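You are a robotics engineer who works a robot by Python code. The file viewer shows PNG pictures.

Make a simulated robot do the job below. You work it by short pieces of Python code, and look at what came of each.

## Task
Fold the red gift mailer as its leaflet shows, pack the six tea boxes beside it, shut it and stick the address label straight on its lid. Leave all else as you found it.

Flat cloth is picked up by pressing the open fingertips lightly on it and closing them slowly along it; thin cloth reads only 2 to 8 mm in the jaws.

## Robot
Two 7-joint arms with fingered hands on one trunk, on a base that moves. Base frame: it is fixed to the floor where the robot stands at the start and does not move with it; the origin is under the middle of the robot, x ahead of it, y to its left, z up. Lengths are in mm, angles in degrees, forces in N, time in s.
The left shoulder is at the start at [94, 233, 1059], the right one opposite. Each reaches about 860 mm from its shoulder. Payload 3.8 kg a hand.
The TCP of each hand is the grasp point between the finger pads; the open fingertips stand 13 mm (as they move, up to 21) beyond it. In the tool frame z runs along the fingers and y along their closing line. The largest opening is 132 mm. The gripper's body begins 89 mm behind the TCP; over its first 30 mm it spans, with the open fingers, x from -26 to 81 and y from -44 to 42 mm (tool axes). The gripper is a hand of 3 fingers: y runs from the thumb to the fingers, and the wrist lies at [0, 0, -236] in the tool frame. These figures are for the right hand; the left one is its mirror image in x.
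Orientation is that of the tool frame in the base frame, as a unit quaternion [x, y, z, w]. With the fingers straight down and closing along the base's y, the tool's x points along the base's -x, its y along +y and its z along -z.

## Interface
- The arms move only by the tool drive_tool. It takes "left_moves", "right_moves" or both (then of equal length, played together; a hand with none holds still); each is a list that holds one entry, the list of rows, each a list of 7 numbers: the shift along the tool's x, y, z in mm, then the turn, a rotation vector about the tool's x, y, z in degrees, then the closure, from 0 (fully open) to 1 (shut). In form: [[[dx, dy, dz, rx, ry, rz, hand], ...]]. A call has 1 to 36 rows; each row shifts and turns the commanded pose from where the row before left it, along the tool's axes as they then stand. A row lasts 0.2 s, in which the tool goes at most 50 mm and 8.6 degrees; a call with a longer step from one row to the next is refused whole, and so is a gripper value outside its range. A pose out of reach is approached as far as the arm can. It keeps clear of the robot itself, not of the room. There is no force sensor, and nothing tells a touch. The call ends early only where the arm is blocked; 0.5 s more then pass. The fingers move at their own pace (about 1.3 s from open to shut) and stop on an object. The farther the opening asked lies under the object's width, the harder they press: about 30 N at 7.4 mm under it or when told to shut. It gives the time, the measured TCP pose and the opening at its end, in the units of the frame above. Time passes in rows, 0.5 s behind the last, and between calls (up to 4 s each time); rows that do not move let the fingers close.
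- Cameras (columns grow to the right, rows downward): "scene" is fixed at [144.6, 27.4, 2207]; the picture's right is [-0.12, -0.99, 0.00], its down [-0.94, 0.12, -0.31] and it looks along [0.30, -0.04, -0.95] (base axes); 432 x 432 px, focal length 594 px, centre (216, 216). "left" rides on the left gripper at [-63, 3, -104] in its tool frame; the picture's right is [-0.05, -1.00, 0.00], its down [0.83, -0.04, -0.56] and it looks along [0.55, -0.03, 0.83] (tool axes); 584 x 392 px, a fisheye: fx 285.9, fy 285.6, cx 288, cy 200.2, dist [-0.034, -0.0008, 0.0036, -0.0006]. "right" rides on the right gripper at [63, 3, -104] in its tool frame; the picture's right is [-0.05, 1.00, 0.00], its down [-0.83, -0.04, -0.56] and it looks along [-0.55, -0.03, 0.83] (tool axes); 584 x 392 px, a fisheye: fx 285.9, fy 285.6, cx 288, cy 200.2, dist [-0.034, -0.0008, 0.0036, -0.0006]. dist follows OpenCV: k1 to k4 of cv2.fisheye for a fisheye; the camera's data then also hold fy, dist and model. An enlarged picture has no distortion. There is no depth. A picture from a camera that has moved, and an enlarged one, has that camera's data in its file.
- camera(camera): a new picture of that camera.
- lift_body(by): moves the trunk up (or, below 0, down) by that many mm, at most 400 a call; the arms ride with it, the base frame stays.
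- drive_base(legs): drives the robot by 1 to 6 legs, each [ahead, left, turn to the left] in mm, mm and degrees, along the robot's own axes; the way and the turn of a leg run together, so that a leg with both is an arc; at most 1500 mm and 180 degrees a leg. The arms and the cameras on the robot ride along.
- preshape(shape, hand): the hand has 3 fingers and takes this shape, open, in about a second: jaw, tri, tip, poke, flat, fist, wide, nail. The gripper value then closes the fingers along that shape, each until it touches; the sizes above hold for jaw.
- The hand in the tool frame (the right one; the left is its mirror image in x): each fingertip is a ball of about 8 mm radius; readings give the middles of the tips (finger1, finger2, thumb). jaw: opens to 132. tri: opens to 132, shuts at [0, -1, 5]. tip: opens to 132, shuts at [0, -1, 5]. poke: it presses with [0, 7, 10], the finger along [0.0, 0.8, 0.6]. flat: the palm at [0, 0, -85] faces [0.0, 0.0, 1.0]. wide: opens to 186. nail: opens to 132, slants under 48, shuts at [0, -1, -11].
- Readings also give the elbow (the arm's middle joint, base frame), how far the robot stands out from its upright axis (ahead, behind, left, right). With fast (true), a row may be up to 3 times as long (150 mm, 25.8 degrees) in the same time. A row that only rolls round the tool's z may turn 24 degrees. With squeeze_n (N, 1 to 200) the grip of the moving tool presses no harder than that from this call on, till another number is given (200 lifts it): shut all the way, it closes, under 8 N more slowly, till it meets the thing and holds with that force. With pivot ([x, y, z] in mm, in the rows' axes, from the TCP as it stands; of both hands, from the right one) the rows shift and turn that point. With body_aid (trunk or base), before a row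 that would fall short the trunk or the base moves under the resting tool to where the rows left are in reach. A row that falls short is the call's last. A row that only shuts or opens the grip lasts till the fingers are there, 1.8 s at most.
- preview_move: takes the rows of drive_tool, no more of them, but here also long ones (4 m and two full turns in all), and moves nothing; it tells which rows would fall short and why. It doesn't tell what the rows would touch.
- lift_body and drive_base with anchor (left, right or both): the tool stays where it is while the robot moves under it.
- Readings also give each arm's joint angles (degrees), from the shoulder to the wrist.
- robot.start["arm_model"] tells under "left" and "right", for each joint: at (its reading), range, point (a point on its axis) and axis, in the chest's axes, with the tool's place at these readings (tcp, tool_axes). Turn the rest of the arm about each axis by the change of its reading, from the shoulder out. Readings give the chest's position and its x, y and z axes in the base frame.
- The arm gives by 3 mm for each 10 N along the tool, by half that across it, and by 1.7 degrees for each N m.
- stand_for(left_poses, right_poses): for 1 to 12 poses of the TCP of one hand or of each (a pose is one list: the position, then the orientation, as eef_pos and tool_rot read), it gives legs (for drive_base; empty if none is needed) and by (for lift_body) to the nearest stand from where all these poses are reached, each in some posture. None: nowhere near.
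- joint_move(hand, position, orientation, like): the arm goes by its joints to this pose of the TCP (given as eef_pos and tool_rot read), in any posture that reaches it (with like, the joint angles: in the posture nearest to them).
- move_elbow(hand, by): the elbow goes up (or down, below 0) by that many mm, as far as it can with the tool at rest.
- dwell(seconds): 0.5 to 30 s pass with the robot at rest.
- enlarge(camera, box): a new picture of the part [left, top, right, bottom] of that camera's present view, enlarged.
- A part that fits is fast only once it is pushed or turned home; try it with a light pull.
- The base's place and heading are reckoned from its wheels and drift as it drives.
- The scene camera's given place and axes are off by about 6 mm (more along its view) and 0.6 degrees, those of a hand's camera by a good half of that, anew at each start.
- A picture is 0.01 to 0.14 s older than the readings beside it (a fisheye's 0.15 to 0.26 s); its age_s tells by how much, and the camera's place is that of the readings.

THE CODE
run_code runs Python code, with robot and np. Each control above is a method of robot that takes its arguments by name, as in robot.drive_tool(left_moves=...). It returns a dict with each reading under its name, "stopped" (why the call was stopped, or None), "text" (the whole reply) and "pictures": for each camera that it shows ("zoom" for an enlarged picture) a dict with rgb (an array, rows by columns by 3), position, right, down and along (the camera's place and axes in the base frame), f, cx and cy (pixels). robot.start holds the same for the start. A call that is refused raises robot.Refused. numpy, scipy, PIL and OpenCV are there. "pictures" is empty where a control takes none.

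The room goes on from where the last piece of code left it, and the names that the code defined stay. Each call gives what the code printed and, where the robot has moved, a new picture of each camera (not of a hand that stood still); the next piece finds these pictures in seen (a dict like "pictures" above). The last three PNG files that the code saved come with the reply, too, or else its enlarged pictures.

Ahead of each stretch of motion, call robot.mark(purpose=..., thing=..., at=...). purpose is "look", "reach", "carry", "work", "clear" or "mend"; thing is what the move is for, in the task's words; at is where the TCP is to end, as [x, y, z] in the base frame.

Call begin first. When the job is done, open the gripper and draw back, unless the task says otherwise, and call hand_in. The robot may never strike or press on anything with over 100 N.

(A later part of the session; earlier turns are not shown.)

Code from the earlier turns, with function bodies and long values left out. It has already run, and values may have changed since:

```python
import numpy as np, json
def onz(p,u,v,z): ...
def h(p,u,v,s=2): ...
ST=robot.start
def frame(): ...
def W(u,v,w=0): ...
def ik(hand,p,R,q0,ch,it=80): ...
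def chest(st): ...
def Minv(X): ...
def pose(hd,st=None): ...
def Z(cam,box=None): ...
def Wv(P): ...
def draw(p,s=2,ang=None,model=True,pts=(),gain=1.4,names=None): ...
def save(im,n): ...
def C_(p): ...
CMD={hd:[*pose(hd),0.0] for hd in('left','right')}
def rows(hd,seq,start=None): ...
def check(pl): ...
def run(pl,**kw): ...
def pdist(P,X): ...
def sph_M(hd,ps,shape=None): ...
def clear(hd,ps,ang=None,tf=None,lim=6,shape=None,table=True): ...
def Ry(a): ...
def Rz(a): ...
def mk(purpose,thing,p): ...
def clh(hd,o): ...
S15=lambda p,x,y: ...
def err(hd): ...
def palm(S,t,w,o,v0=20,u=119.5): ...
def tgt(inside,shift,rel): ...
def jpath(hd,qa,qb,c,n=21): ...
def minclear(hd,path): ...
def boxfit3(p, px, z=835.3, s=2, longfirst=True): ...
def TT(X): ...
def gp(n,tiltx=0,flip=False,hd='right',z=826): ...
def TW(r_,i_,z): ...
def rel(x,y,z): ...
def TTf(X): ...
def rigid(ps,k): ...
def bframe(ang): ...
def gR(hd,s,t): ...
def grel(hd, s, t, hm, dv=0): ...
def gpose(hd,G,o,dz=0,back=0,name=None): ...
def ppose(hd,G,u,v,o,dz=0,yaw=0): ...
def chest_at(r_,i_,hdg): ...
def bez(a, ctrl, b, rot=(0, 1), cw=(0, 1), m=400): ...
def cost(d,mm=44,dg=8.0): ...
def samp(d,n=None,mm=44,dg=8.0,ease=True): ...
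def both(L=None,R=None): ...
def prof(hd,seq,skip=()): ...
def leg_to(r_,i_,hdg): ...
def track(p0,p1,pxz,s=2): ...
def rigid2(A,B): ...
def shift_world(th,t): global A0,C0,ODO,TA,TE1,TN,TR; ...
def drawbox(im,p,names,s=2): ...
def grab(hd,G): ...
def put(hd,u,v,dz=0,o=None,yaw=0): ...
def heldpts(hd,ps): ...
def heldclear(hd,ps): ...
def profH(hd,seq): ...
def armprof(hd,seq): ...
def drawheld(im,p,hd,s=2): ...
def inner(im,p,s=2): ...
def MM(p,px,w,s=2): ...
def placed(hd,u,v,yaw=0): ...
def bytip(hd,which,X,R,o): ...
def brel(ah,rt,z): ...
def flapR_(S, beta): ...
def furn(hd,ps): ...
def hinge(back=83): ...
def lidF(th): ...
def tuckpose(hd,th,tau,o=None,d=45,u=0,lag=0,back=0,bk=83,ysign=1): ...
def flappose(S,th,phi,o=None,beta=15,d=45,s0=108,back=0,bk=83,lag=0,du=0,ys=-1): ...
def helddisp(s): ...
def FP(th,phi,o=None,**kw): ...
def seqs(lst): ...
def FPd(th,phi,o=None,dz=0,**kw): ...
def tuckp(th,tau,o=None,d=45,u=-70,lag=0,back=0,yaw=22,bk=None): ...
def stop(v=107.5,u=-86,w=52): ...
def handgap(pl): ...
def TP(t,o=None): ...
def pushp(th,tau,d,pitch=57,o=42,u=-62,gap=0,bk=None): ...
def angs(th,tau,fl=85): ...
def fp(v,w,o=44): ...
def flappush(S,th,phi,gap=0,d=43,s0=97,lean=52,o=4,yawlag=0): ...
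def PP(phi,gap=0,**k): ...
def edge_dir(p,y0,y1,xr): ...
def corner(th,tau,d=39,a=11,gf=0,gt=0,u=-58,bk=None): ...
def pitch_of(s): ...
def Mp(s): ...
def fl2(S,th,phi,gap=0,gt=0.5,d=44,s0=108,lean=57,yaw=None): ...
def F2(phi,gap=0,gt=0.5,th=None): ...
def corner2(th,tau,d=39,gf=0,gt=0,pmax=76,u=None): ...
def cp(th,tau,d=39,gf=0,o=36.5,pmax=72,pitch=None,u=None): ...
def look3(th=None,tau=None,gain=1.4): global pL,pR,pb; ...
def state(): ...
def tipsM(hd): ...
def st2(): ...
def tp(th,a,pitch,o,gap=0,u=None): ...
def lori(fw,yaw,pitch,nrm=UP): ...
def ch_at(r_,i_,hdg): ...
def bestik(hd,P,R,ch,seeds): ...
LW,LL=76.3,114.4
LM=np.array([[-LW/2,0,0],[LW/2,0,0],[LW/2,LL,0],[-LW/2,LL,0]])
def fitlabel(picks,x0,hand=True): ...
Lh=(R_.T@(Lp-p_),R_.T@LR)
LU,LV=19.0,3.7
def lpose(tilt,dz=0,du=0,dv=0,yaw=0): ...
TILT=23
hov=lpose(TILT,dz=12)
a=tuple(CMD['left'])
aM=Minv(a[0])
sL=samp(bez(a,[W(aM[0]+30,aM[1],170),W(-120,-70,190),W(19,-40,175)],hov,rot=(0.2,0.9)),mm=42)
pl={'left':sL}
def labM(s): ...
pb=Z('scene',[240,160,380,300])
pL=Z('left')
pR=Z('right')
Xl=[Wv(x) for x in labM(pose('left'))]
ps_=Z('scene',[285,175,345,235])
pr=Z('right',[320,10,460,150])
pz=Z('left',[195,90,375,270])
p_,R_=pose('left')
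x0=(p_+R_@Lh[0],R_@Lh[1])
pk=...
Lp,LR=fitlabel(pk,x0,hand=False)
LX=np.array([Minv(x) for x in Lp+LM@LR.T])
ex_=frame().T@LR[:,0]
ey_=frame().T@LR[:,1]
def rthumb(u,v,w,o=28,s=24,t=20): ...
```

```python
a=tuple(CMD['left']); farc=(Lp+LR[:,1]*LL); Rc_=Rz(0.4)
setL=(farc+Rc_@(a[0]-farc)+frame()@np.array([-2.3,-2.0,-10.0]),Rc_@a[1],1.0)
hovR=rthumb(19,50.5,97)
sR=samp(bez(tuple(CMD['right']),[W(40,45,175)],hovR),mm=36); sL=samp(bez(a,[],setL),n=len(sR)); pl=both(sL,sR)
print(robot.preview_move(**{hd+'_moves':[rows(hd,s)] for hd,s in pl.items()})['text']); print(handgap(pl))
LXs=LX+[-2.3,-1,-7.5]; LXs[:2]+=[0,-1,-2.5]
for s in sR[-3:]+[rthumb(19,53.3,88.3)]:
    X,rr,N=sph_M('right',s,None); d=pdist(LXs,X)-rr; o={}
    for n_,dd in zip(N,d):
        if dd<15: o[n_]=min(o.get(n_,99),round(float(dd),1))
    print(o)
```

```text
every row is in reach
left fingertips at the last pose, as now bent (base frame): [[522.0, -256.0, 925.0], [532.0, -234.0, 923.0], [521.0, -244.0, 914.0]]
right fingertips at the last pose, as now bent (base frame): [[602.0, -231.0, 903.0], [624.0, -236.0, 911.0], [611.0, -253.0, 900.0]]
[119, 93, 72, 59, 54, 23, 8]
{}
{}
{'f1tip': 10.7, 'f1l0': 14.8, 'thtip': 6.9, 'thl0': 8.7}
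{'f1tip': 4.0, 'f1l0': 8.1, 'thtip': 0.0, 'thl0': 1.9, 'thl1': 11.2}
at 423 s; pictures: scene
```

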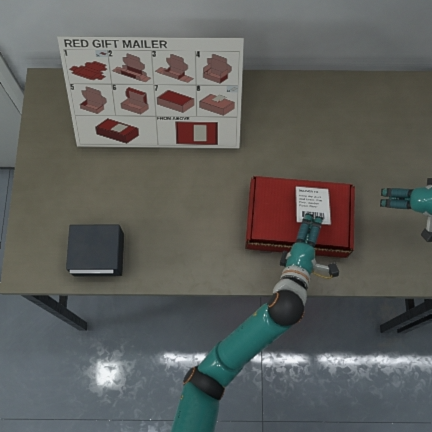

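```python
def rthumb(u,v,w,o=30,s=30,t=15,yaw=20): return bytip('right','th',W(u,v,w),frame()@Rz(yaw)@gR('right',s,t),o)
for s_,t_,y_ in((24,20,0),(30,15,0),(30,15,15),(30,15,25),(30,20,25),(25,15,30),(35,15,20)):
    P=rthumb(19,51,86,s=s_,t=t_,yaw=y_); A_,ra,Na=sph_M('left',setL,None); B_,rb,Nb=sph_M('right',P,None); D=np.linalg.norm(A_[:,None]-B_[None],axis=2)-ra[:,None]-rb[None]; i,j=np.unravel_index(D.argmin(),D.shape)
    X,rr,N=sph_M('right',rthumb(19,53.3,88.3,s=s_,t=t_,yaw=y_),None); d=pdist(LXs,X)-rr; o={}
    for n_,dd in zip(N,d):
        if dd<10: o[n_]=min(o.get(n_,99),round(float(dd),1))
    q,e,m,pts=ik('right',P[0],P[1],ST['right_joint angles'],chest(ST),it=150)
    print(s_,t_,y_,round(D.min()),Na[i],Nb[j],o,'ik',round(e),round(m),q.round(0))
```

```text
24 20 0 2 f1l1 cam {'f1tip': 5.1, 'f1l0': 9.2, 'thtip': 0.0, 'thl0': 1.9} ik 0 46 [116.  36. -65.  48.  91. -68. -55.]
30 15 0 17 f1l1 cam {'f1tip': 9.7, 'thtip': -0.1, 'thl0': 1.6} ik 0 36 [115.  34. -60.  38.  98. -71. -64.]
30 15 15 40 f1l1 cam {'f1tip': 5.5, 'f1l0': 9.8, 'thtip': -0.0, 'thl0': 2.2} ik 17 27 [116.  31. -60.  29. 104. -78. -85.]
30 15 25 34 f2l0 f1l1 {'f1tip': 3.3, 'f1l0': 7.6, 'thtip': 0.0, 'thl0': 2.6} ik 425 0 [ 135.   -3.  -62.    2.  110.  -97. -136.]
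30 20 25 29 f2l0 f1l1 {'f1tip': 1.3, 'f1l0': 5.3, 'thtip': 0.1, 'thl0': 2.5} ik 14 22 [116.  30. -58.  24. 106. -80. -99.]
25 15 30 30 f2l0 f1l1 {'f1tip': -1.0, 'f1l0': 3.2, 'thtip': 0.1, 'thl0': 3.1} ik 144 36 [107.  51. -61.  77. 104. -79. -72.]
35 15 20 37 f2l0 f1l1 {'f1tip': 7.4, 'thtip': -0.0, 'thl0': 2.0} ik 28 17 [117.  28. -58.  19. 110. -84. -97.]
at 423 s; pictures: none, as the robot has not moved
```

```python
def rthumb(u,v,w,o=30,s=33,t=20,yaw=6): return bytip('right','th',W(u,v,w),frame()@Rz(yaw)@gR('right',s,t),o)
hovR=rthumb(19,50.5,96)
sR=samp(bez(tuple(CMD['right']),[W(45,45,165)],hovR),mm=36); sL=samp(bez(a,[],setL),n=len(sR)); pl=both(sL,sR)
txt=robot.preview_move(**{hd+'_moves':[rows(hd,s)] for hd,s in both(sL,sR+[rthumb(19,50.5,82)]).items()})['text']; print(txt); g=handgap(both(sL,sR+[rthumb(19,50.5,82)])); print(g)
if 'every row is in reach' in txt and min(g)>15:
    mk('carry','address label',setL[0]); r=run(pl)
    ps_=Z('scene',[285,175,345,235]); pR=Z('right'); pL=Z('left')
    tg=[W(LU+a_*LW/2,LV+b_*LL/2,75.5) for a_ in(-1,1) for b_ in(-1,1)]
    save(draw(ps_,model=False,pts=tg,gain=1.2),'a.png'); save(draw(pR,names=['lid'],pts=tg,gain=1.2),'b.png'); save(draw(pL,names=['lid'],pts=tg,gain=1.5),'c.png')
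```

```text
every row is in reach
left fingertips at the last pose, as now bent (base frame): [[522.0, -256.0, 925.0], [532.0, -234.0, 923.0], [521.0, -244.0, 914.0]]
right fingertips at the last pose, as now bent (base frame): [[597.0, -233.0, 893.0], [619.0, -236.0, 901.0], [610.0, -253.0, 887.0]]
[119, 94, 72, 58, 51, 43, 30, 24]
t 425.4
left M [ 19.6 -41.4 119.6] err [ 2.4 -1.3  1.1] rot [ 0.1 -0.1 -0.2] w 0.1 q [ 69.   8. -20. 106.  -4. -73.  31.]
   tips [[32.7, -37.6, 125.5], [8.8, -32.4, 123.2], [21.0, -41.4, 114.3]] tool [[-12.6, 6.2, 4.8], [11.9, 7.2, 4.0], [-0.6, -5.0, 2.1]]
right M [  4.6  42.  108.9] err [ 2.3 -1.4 -1.7] rot [ 0.2  0.2 -0.1] w 30.4 q [113.  39. -61.  46. 103. -67. -70.]
   tips [[-15.1, 25.7, 113.1], [-17.6, 47.9, 121.0], [21.8, 49.3, 93.4]] tool [[11.9, 22.6, 4.2], [-11.8, 22.7, 4.6], [0.2, -23.9, 4.0]]
at 425 s; pictures: scene, right, left, a.png, b.png, c.png
```

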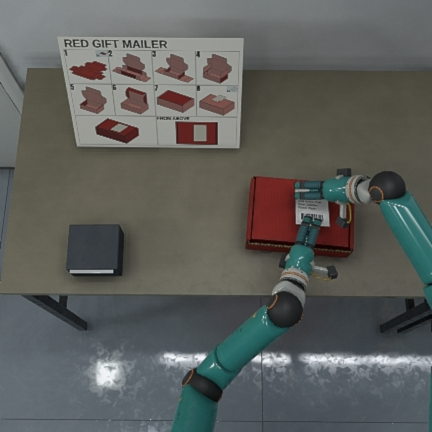

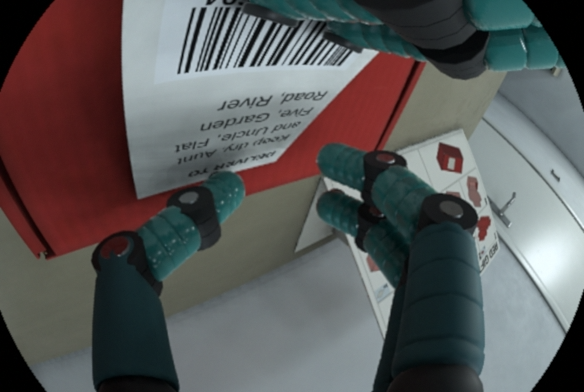

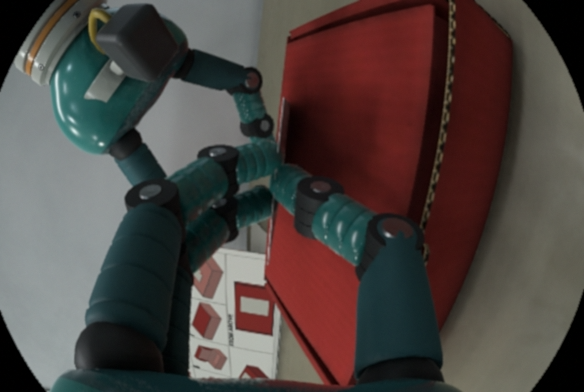

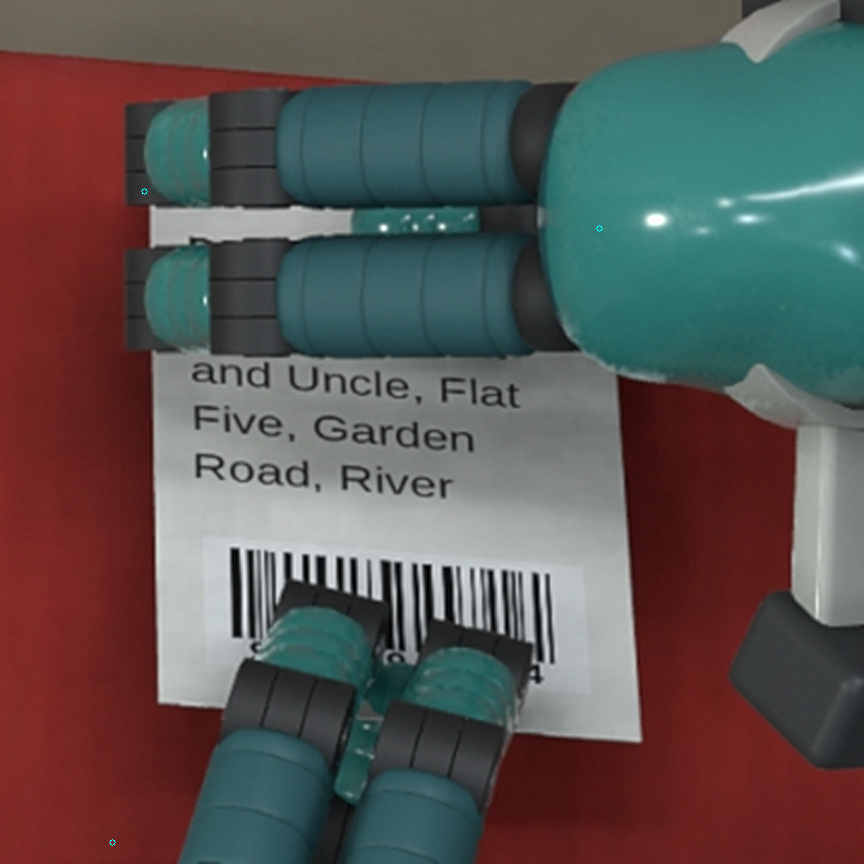

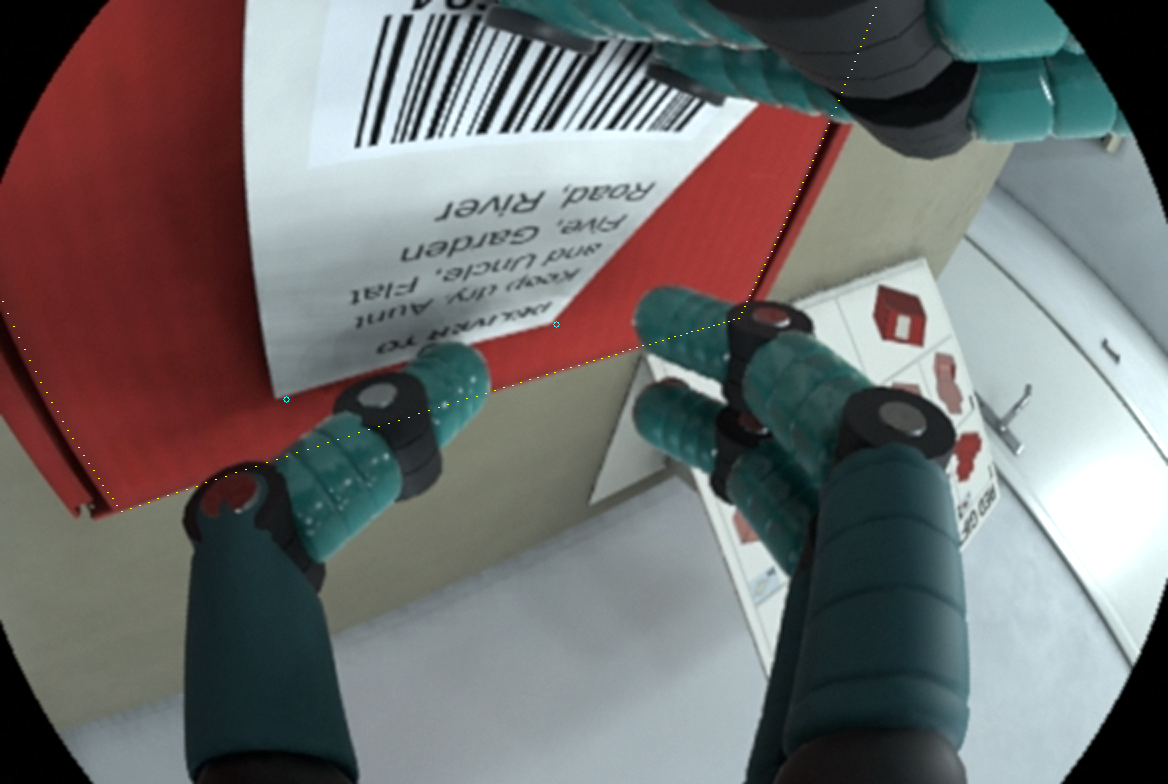

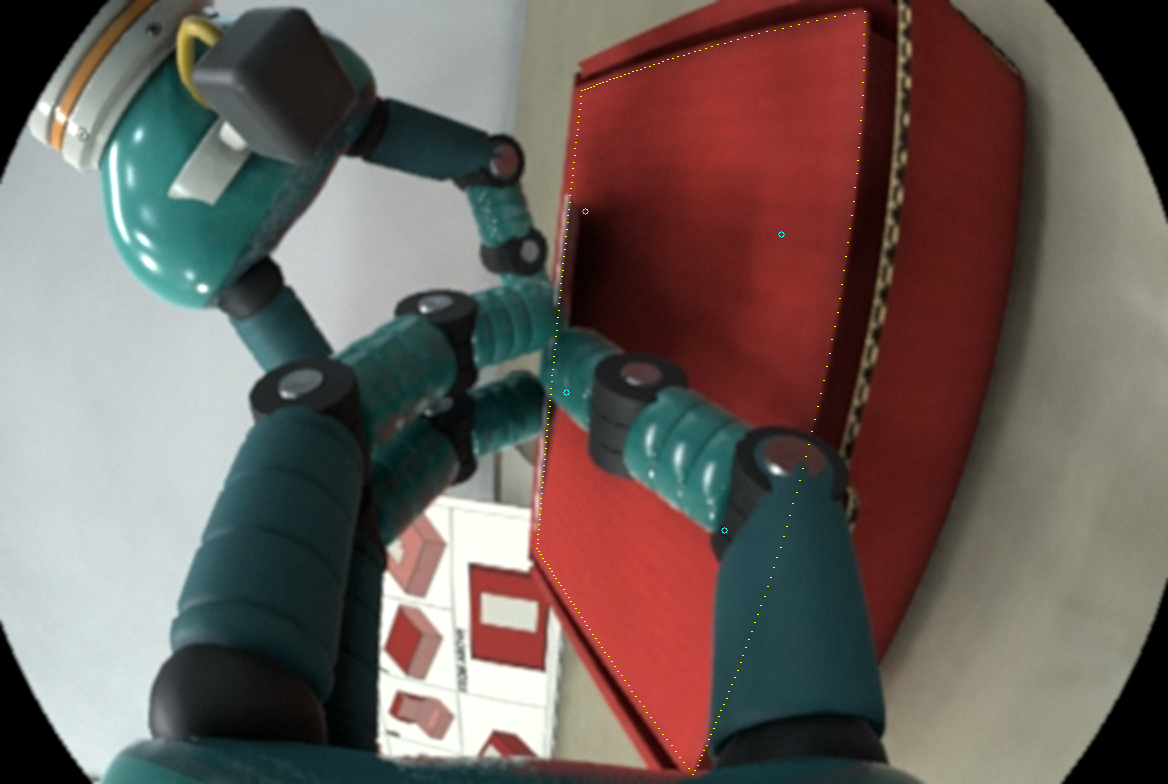

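```python
a=tuple(CMD['left']); F_=frame()
Lq=lambda dv,dw,o,du=0: (a[0]+F_@np.array([du,dv,dw]),a[1],1.0 if o is None else clh('left',o))
RT=lambda w: rthumb(18,49,w)
mk('work','address label',RT(83)[0])
r=run({'right':[RT(92.5),RT(89.5),RT(89)]})
mk('clear','address label',Lq(-62,-2,14)[0])
r=run({'left':[Lq(0,2.5,12),Lq(-3,2.5,12),Lq(-10,0.5,12),Lq(-19,-4,12),Lq(-30,-8,12),Lq(-46,-7,12),Lq(-62,-2,12)],'right':[RT(89),RT(89),RT(88.5),RT(87.5),RT(85.5),RT(84),RT(83)]})
ps_=Z('scene',[285,175,345,235]); pR=Z('right'); pL=Z('left')
save(draw(ps_,model=False,pts=tg,gain=1.2),'a.png'); save(draw(pR,names=['lid'],pts=tg,gain=1.2),'b.png'); save(draw(pL,names=['lid'],pts=tg,gain=1.5),'c.png')
```

```text
t 426.5
left M [ 19.6 -41.8 119.5] err [ 2.4 -1.7  1. ] rot [ 0.1 -0.1 -0.2] w 0.1 q [ 69.   8. -20. 106.  -4. -73.  31.]
   tips [[32.7, -38.0, 125.4], [8.8, -32.8, 123.1], [20.9, -41.9, 114.2]] tool [[-12.6, 6.2, 4.8], [11.9, 7.2, 4.0], [-0.6, -5.0, 2.1]]
right M [  5.1  42.7 104.7] err [3.7 0.8 1.1] rot [ 0.5  0.1 -0.5] w 30.1 q [113.  39. -61.  46. 102. -66. -70.]
   tips [[-14.7, 26.6, 108.8], [-17.1, 48.7, 116.8], [20.8, 48.9, 91.4]] tool [[11.9, 22.6, 4.2], [-11.8, 22.7, 4.6], [0.3, -21.3, 3.0]]
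t 429.0
left M [  19.3 -104.7  117.6] err [ 2.1 -2.6  1.1] rot [ 0.2 -0.2 -0.3] w 12.2 q [ 62.   6. -23. 119.  -8. -80.  32.]
   tips [[31.4, -98.2, 130.3], [9.2, -91.6, 127.1], [21.3, -106.9, 102.1]] tool [[-12.0, 13.6, 4.7], [11.4, 14.1, 5.9], [-0.2, -15.3, 3.8]]
right M [  5.5  43.1 100.7] err [4.2 1.2 3.1] rot [ 0.5  0.2 -0.4] w 29.3 q [112.  39. -61.  47. 102. -66. -70.]
   tips [[-14.2, 26.9, 104.8], [-16.7, 49.1, 112.9], [21.7, 50.3, 85.9]] tool [[11.9, 22.6, 4.2], [-11.8, 22.7, 4.6], [0.0, -22.7, 4.0]]
at 429 s; pictures: scene, right, left, a.png, b.png, c.png
```

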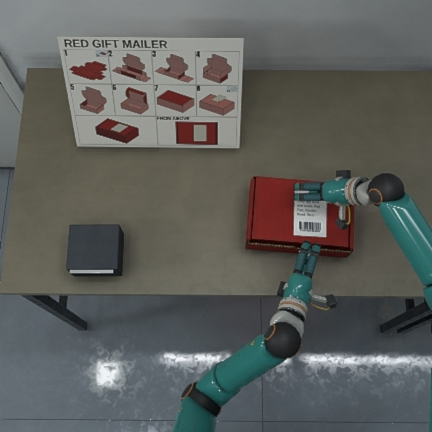

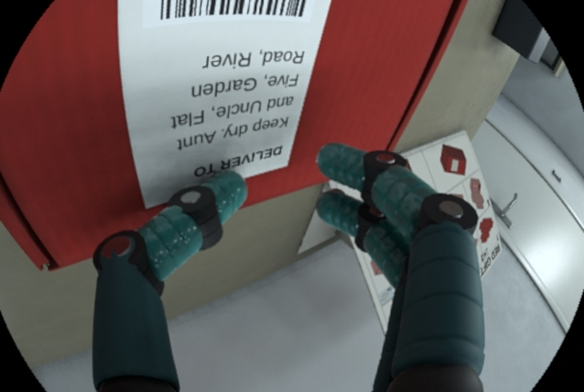

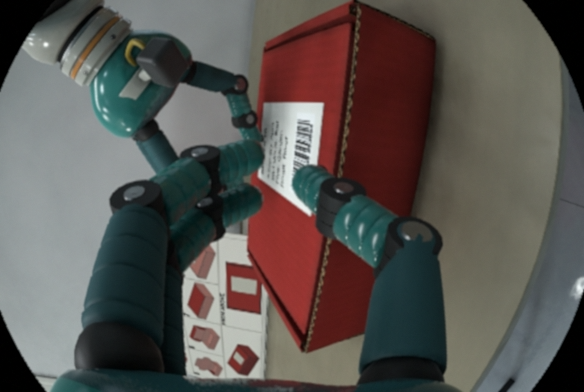

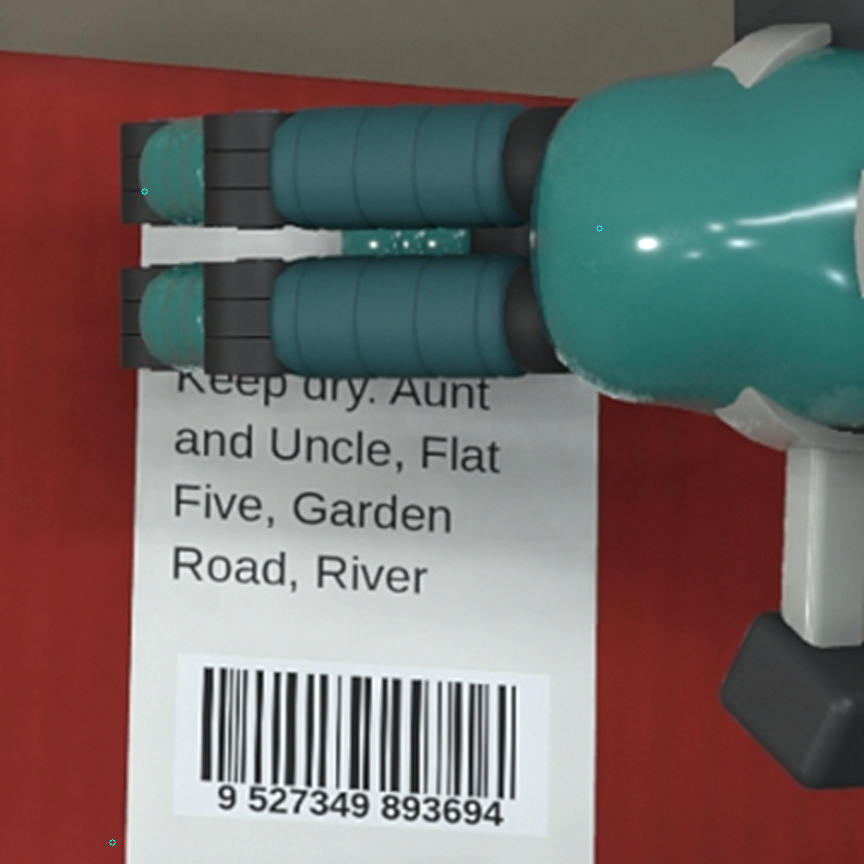

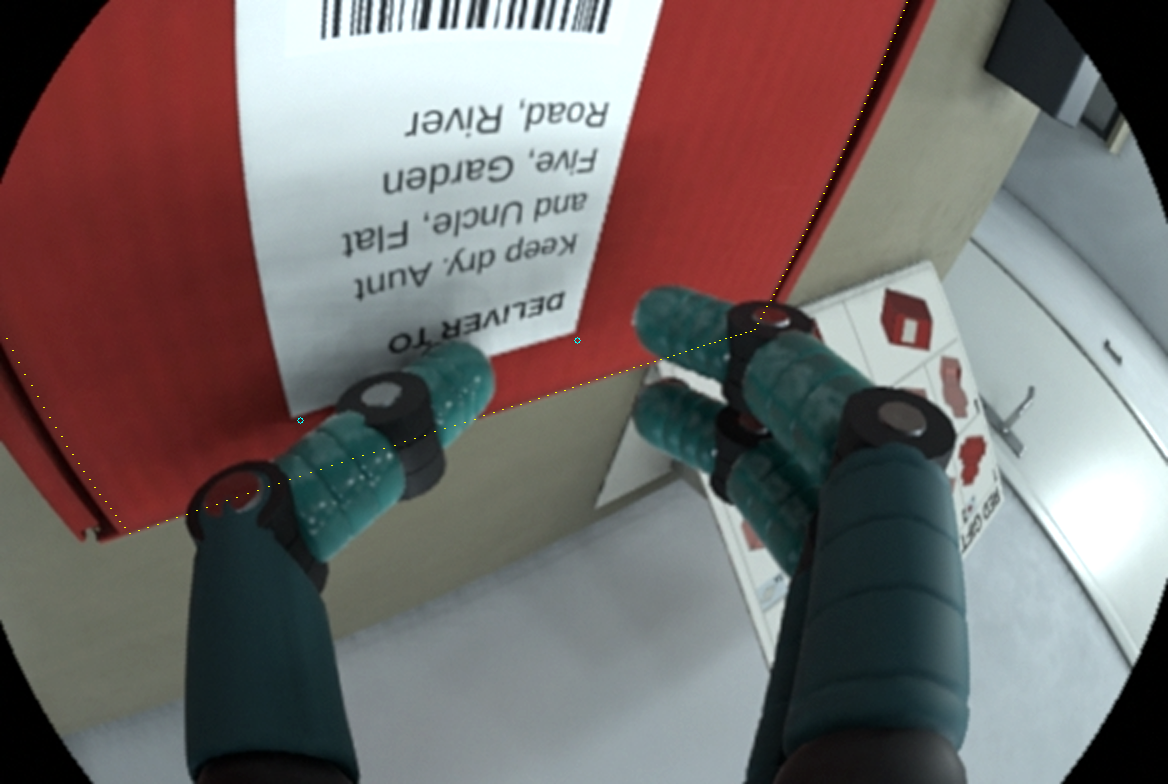

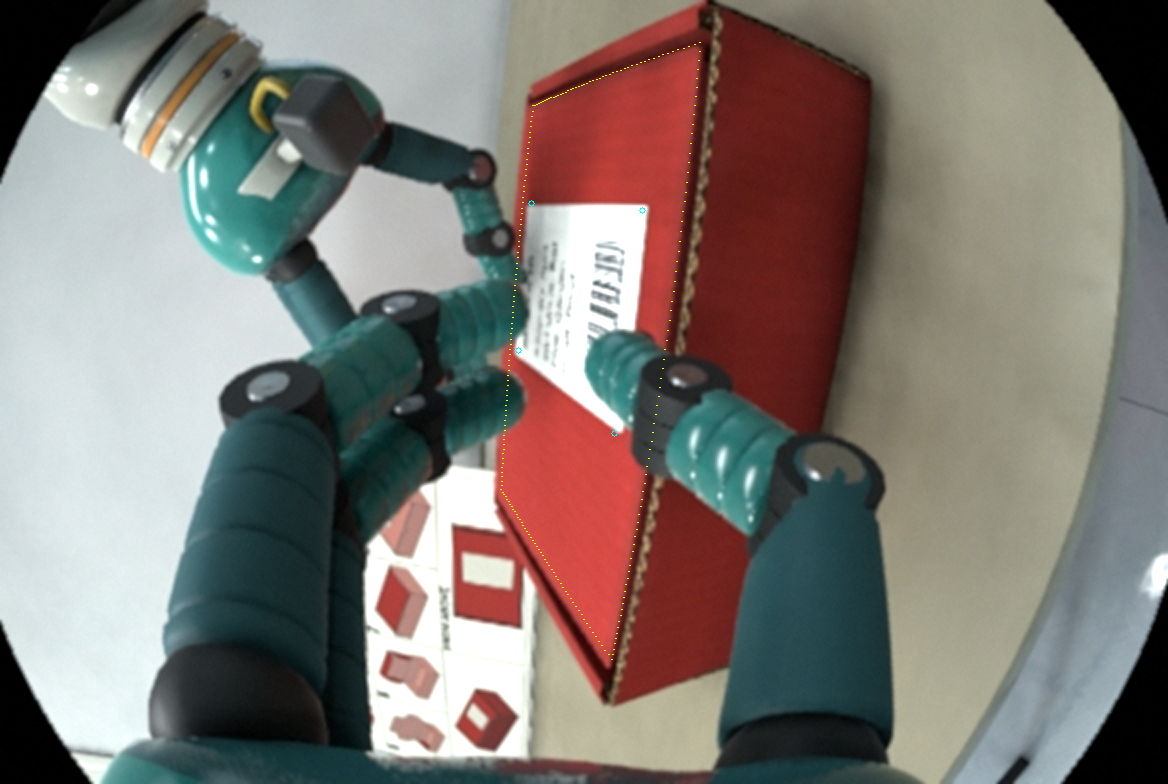

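```python
ps2=Z('scene',[285,190,345,250]); pb=Z('scene',[240,160,380,300])
save(draw(ps2,model=False,pts=tg,gain=1.2),'a.png'); save(draw(pb,model=False,pts=tg,gain=1.3),'b.png')
```

```text
at 429 s; pictures: a.png, b.png
```

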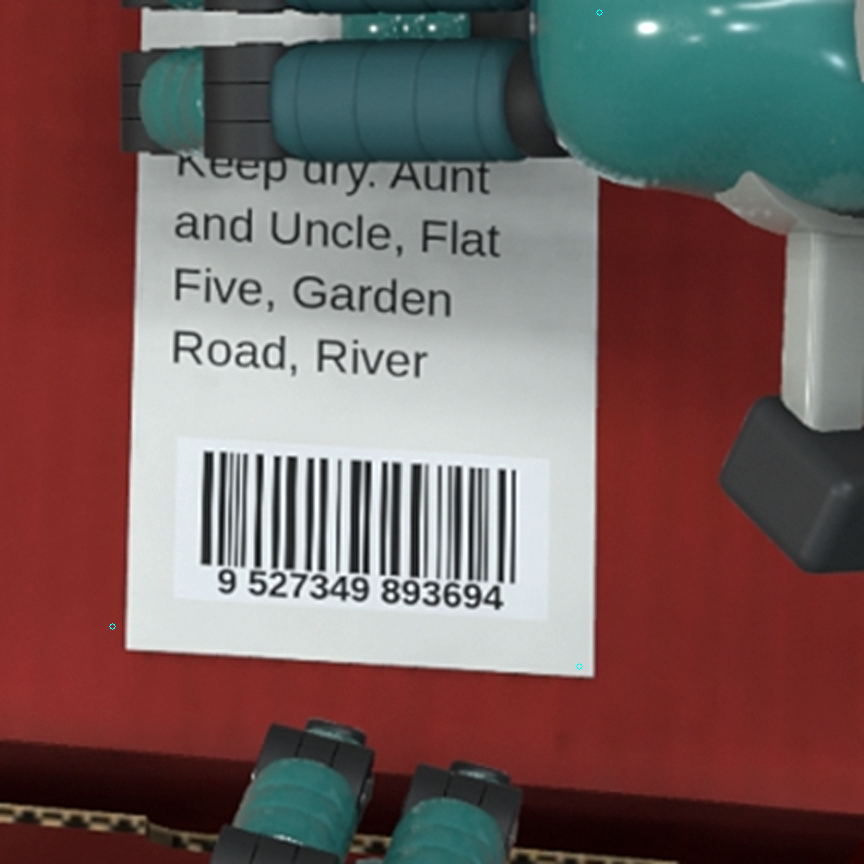

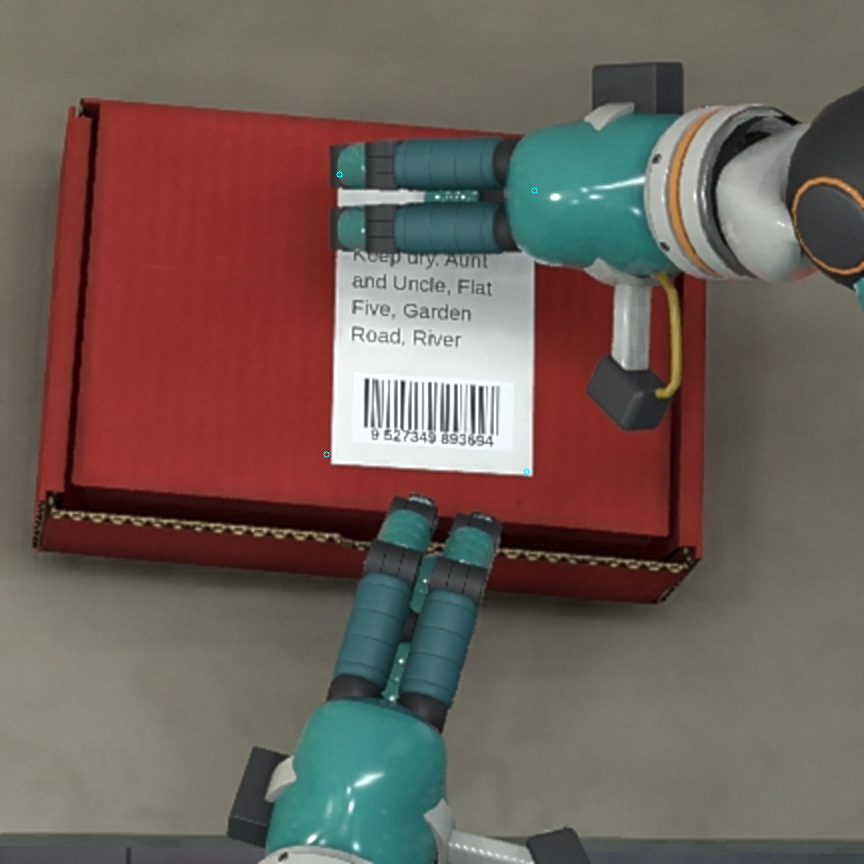

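```python
def M3(p,px,w): return Minv(onz(*h(C_(p),*px),800+w))
nl,nr_=M3(ps2,(126,649),75),M3(ps2,(594,677),75); l2=M3(ps2,(141,20),75.8); r2=M3(ps2,(598,185),75.6)
e1,e2=M3(ps2,(2,739),73.5),M3(ps2,(862,814),73.5)
ang=lambda d: round(np.degrees(np.arctan2(d[1],d[0])),2)
print(nl.round(1),nr_.round(1),'near edge',ang(nr_-nl),'left',ang(l2-nl)-90,'right',ang(r2-nr_)-90,'lid edge',ang(e2-e1),e1.round(1))
```

```text
[-16.6 -57.   75. ] [ 59.8 -55.   75. ] near edge 1.48 left 1.3900000000000006 right 1.2999999999999972 lid edge -0.14 [-35.9 -73.6  73.5]
at 429 s; pictures: none, as the robot has not moved
```

```python
spots=[(-8,45,83.5),(43,46,83.5),(17,-2,82.5),(45,-45,81),(-6,-46,81)]
sR=[]; cur=np.array([18,49,83.])
for sp in spots:
    sp=np.array(sp,float); d=sp-cur; d[2]=0
    sR+=[rthumb(*(cur+d*0.05)[:2],91),rthumb(*(cur+d*0.55)[:2],95),rthumb(*sp[:2],90),rthumb(*sp),rthumb(*sp),rthumb(*sp)]; cur=sp
a=tuple(CMD['left']); restL=(W(-190,-235,190),a[1],clh('left',70))
sL=samp(bez(a,[W(0,-170,150)],restL,cw=(0.2,0.9)),mm=40)
pl=both(sL,sR); print(len(sL),len(sR),min(handgap(pl)))
txt=robot.preview_move(**{hd+'_moves':[rows(hd,s)] for hd,s in pl.items()})['text']; print(txt)
print([round(min(list(clear('left',s,lim=60).values())+[60])) for s in sL],{k:v for s in sR for k,v in clear('right',s,lim=8).items()})
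```

```text
8 30 59
left hand would fall short: row 5, 6, 7, 8 (row 5: joint 4 at its end (1 is at the shoulder); short by 33.0 mm and 0.0 degrees; the last pose is in reach with the trunk moved by 100.0 mm; with body_aid the robot looks for a place from which the rows are in reach)
left fingertips at the last pose, as now bent (base frame): [[377.0, -13.0, 1003.0], [388.0, 8.0, 999.0], [371.0, -1.0, 975.0]]
right fingertips at the last pose, as now bent (base frame): [[506.0, -178.0, 898.0], [529.0, -180.0, 906.0], [522.0, -219.0, 880.0]]
[40, 60, 60, 60, 60, 60, 60, 60] {'lid/thtip': -1.1, 'lid/thl0': 0.7}
at 429 s; pictures: scene
```

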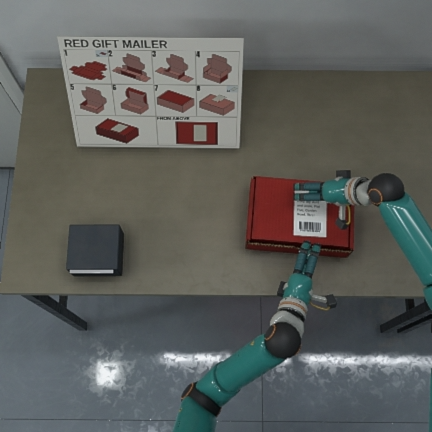

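```python
restL=(W(-215,-120,175),a[1],clh('left',70))
sL=samp(bez(a,[W(-10,-135,175)],restL,cw=(0.3,0.95)),mm=40); pl=both(sL,sR)
txt=robot.preview_move(**{hd+'_moves':[rows(hd,s)] for hd,s in pl.items()})['text']; print(txt); g=handgap(pl); print(g)
cl_=[round(min(list(clear('left',s,lim=60).values())+[60])) for s in sL]; print(cl_)
if 'every row is in reach' in txt and min(g)>20 and min(cl_)>15:
    mk('work','address label',sR[-1][0]); r=run(pl)
    pb=Z('scene',[240,160,380,300]); pR=Z('right'); save(draw(pb,model=False,pts=tg,gain=1.3),'a.png'); save(draw(pR,model=False,gain=1.2),'b.png')
```

```text
every row is in reach
left fingertips at the last pose, as now bent (base frame): [[495.0, -13.0, 988.0], [506.0, 9.0, 984.0], [488.0, -1.0, 960.0]]
right fingertips at the last pose, as now bent (base frame): [[506.0, -178.0, 898.0], [529.0, -180.0, 906.0], [522.0, -219.0, 880.0]]
[52, 64, 82, 113, 129, 152, 178, 212, 234, 235, 235, 235, 231, 209, 193, 195, 195, 195, 193, 200, 210, 210, 210, 210, 207, 182, 161, 161, 161, 161]
[39, 60, 60, 60, 60, 60, 60, 60]
t 435.5
left M [-212.2 -121.5  175.1] err [ 2.8 -1.5  0.1] rot [ 0.2 -0.2 -0.3] w 69.5 q [ 56.  26.  12. 132.  30. -88.  15.]
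   tips [[-201.6, -103.8, 215.6], [-223.5, -97.8, 211.6], [-208.5, -133.9, 132.8]] tool [[-11.9, 43.6, 4.9], [11.1, 43.2, 5.9], [-0.4, -44.0, 4.2]]
right M [-21.1 -52.2  98. ] err [1.6 0.9 2.4] rot [ 0.2  0.3 -0.4] w 30.3 q [106.  50. -62.  82.  93. -60. -45.]
   tips [[-40.8, -68.4, 102.2], [-43.3, -46.2, 110.2], [-5.0, -45.3, 83.6]] tool [[11.9, 22.6, 4.2], [-11.8, 22.7, 4.6], [0.0, -22.3, 3.7]]
at 436 s; pictures: scene, right, left, a.png, b.png
```

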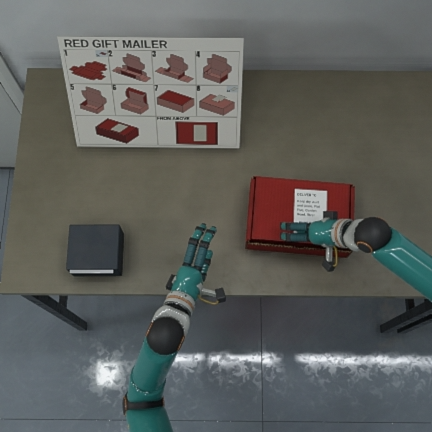

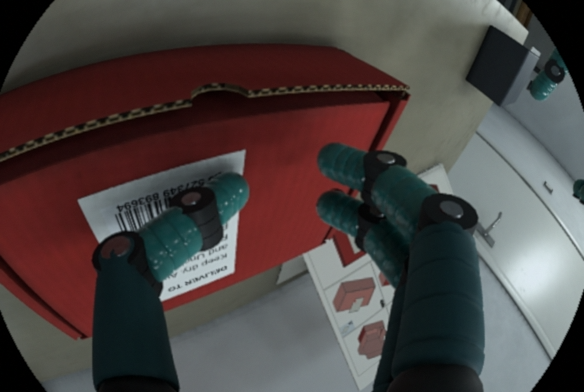

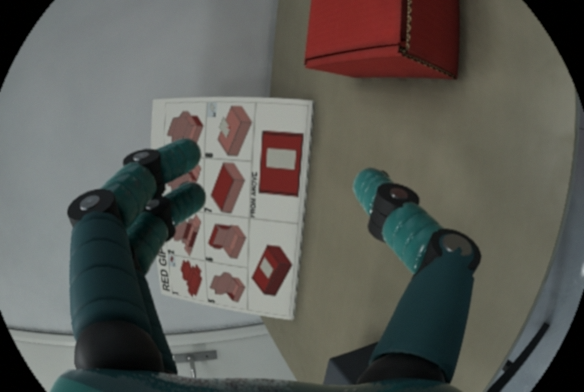

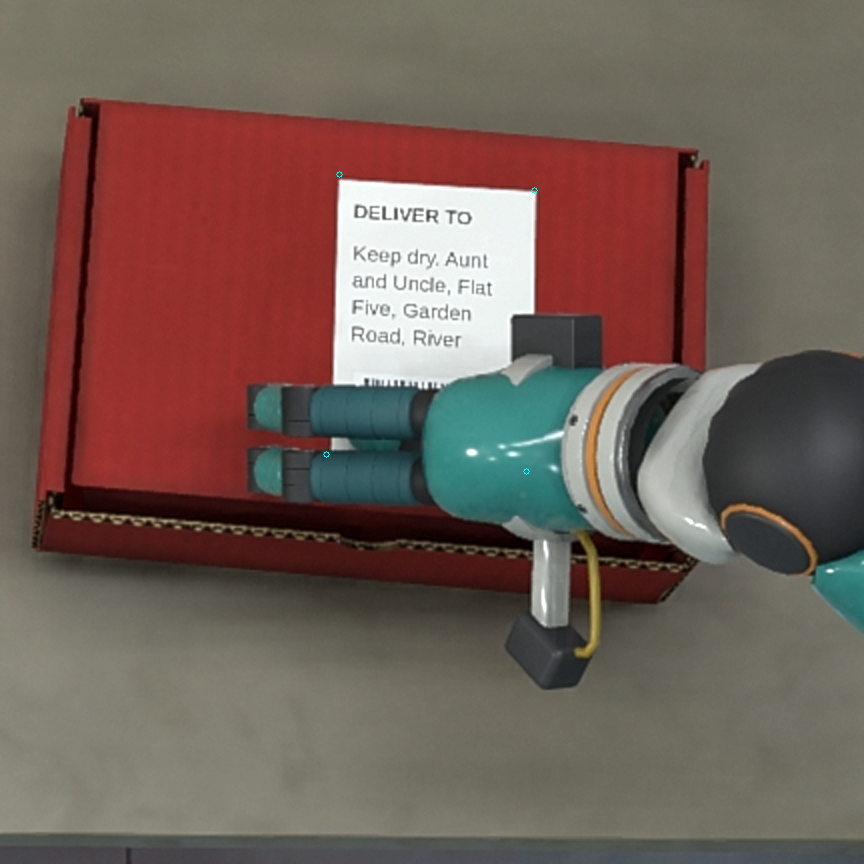

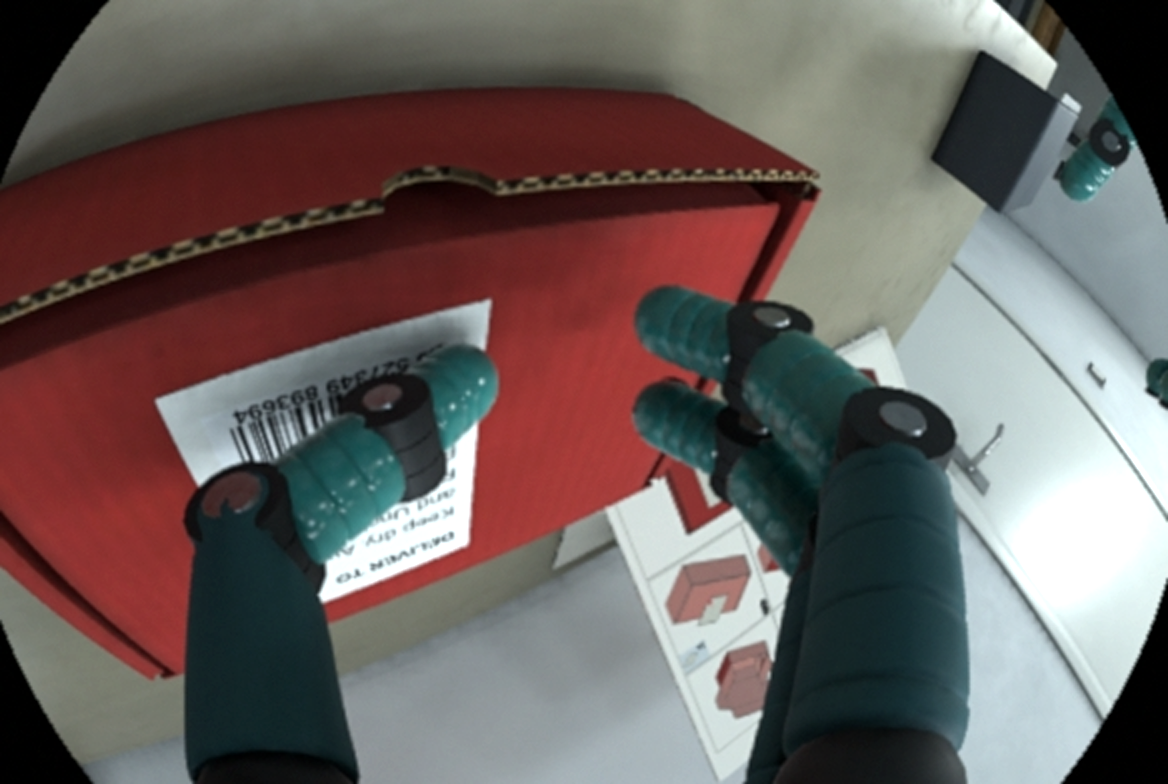

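```python
a=tuple(CMD['right']); restR=(W(190,-70,205),a[1],clh('right',70))
sR=samp(bez(a,[W(-15,-55,190)],restR,cw=(0.3,0.9)),mm=40); pl={'right':sR}
txt=robot.preview_move(right_moves=[rows('right',sR)])['text']; print(txt); print([round(min(list(clear('right',s,lim=60).values())+[60])) for s in sR])
if 'every row is in reach' in txt:
    mk('clear','red gift mailer',restR[0]); r=run(pl)
    pb=Z('scene',[240,160,380,300]); pR=Z('right'); pL=Z('left',[280,0,480,110]); save(draw(pb,model=False,gain=1.3),'a.png'); save(draw(pR,names=['lid','front','back','sideR'],gain=1.2),'b.png'); save(draw(pL,model=False,gain=1.5),'c.png')
```

```text
every row is in reach
right fingertips at the last pose, as now bent (base frame): [[445.0, -382.0, 1007.0], [468.0, -384.0, 1015.0], [460.0, -422.0, 989.0]]
[17, 48, 60, 60, 60, 60, 60, 60]
t 438.2
left M [-212.3 -121.2  175. ] err [ 2.7 -1.2  0. ] rot [ 0.  -0.2 -0.3] w 69.5 q [ 56.  26.  12. 132.  30. -87.  15.]
   tips [[-201.7, -103.4, 215.5], [-223.5, -97.4, 211.5], [-208.6, -133.7, 132.8]] tool [[-11.9, 43.6, 4.9], [11.1, 43.2, 5.9], [-0.4, -44.0, 4.2]]
right M [192.4 -71.  203.4] err [ 2.4 -1.  -1.6] rot [ 0.1  0.2 -0.4] w 68.6 q [102.  77. -48.  86. 112. -76. -63.]
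   tips [[156.2, -92.7, 217.2], [153.6, -69.9, 225.6], [226.1, -58.3, 178.0]] tool [[12.2, 42.4, 4.8], [-12.2, 42.7, 5.1], [-0.1, -44.0, 3.6]]
at 438 s; pictures: scene, right, a.png, b.png, c.png
```

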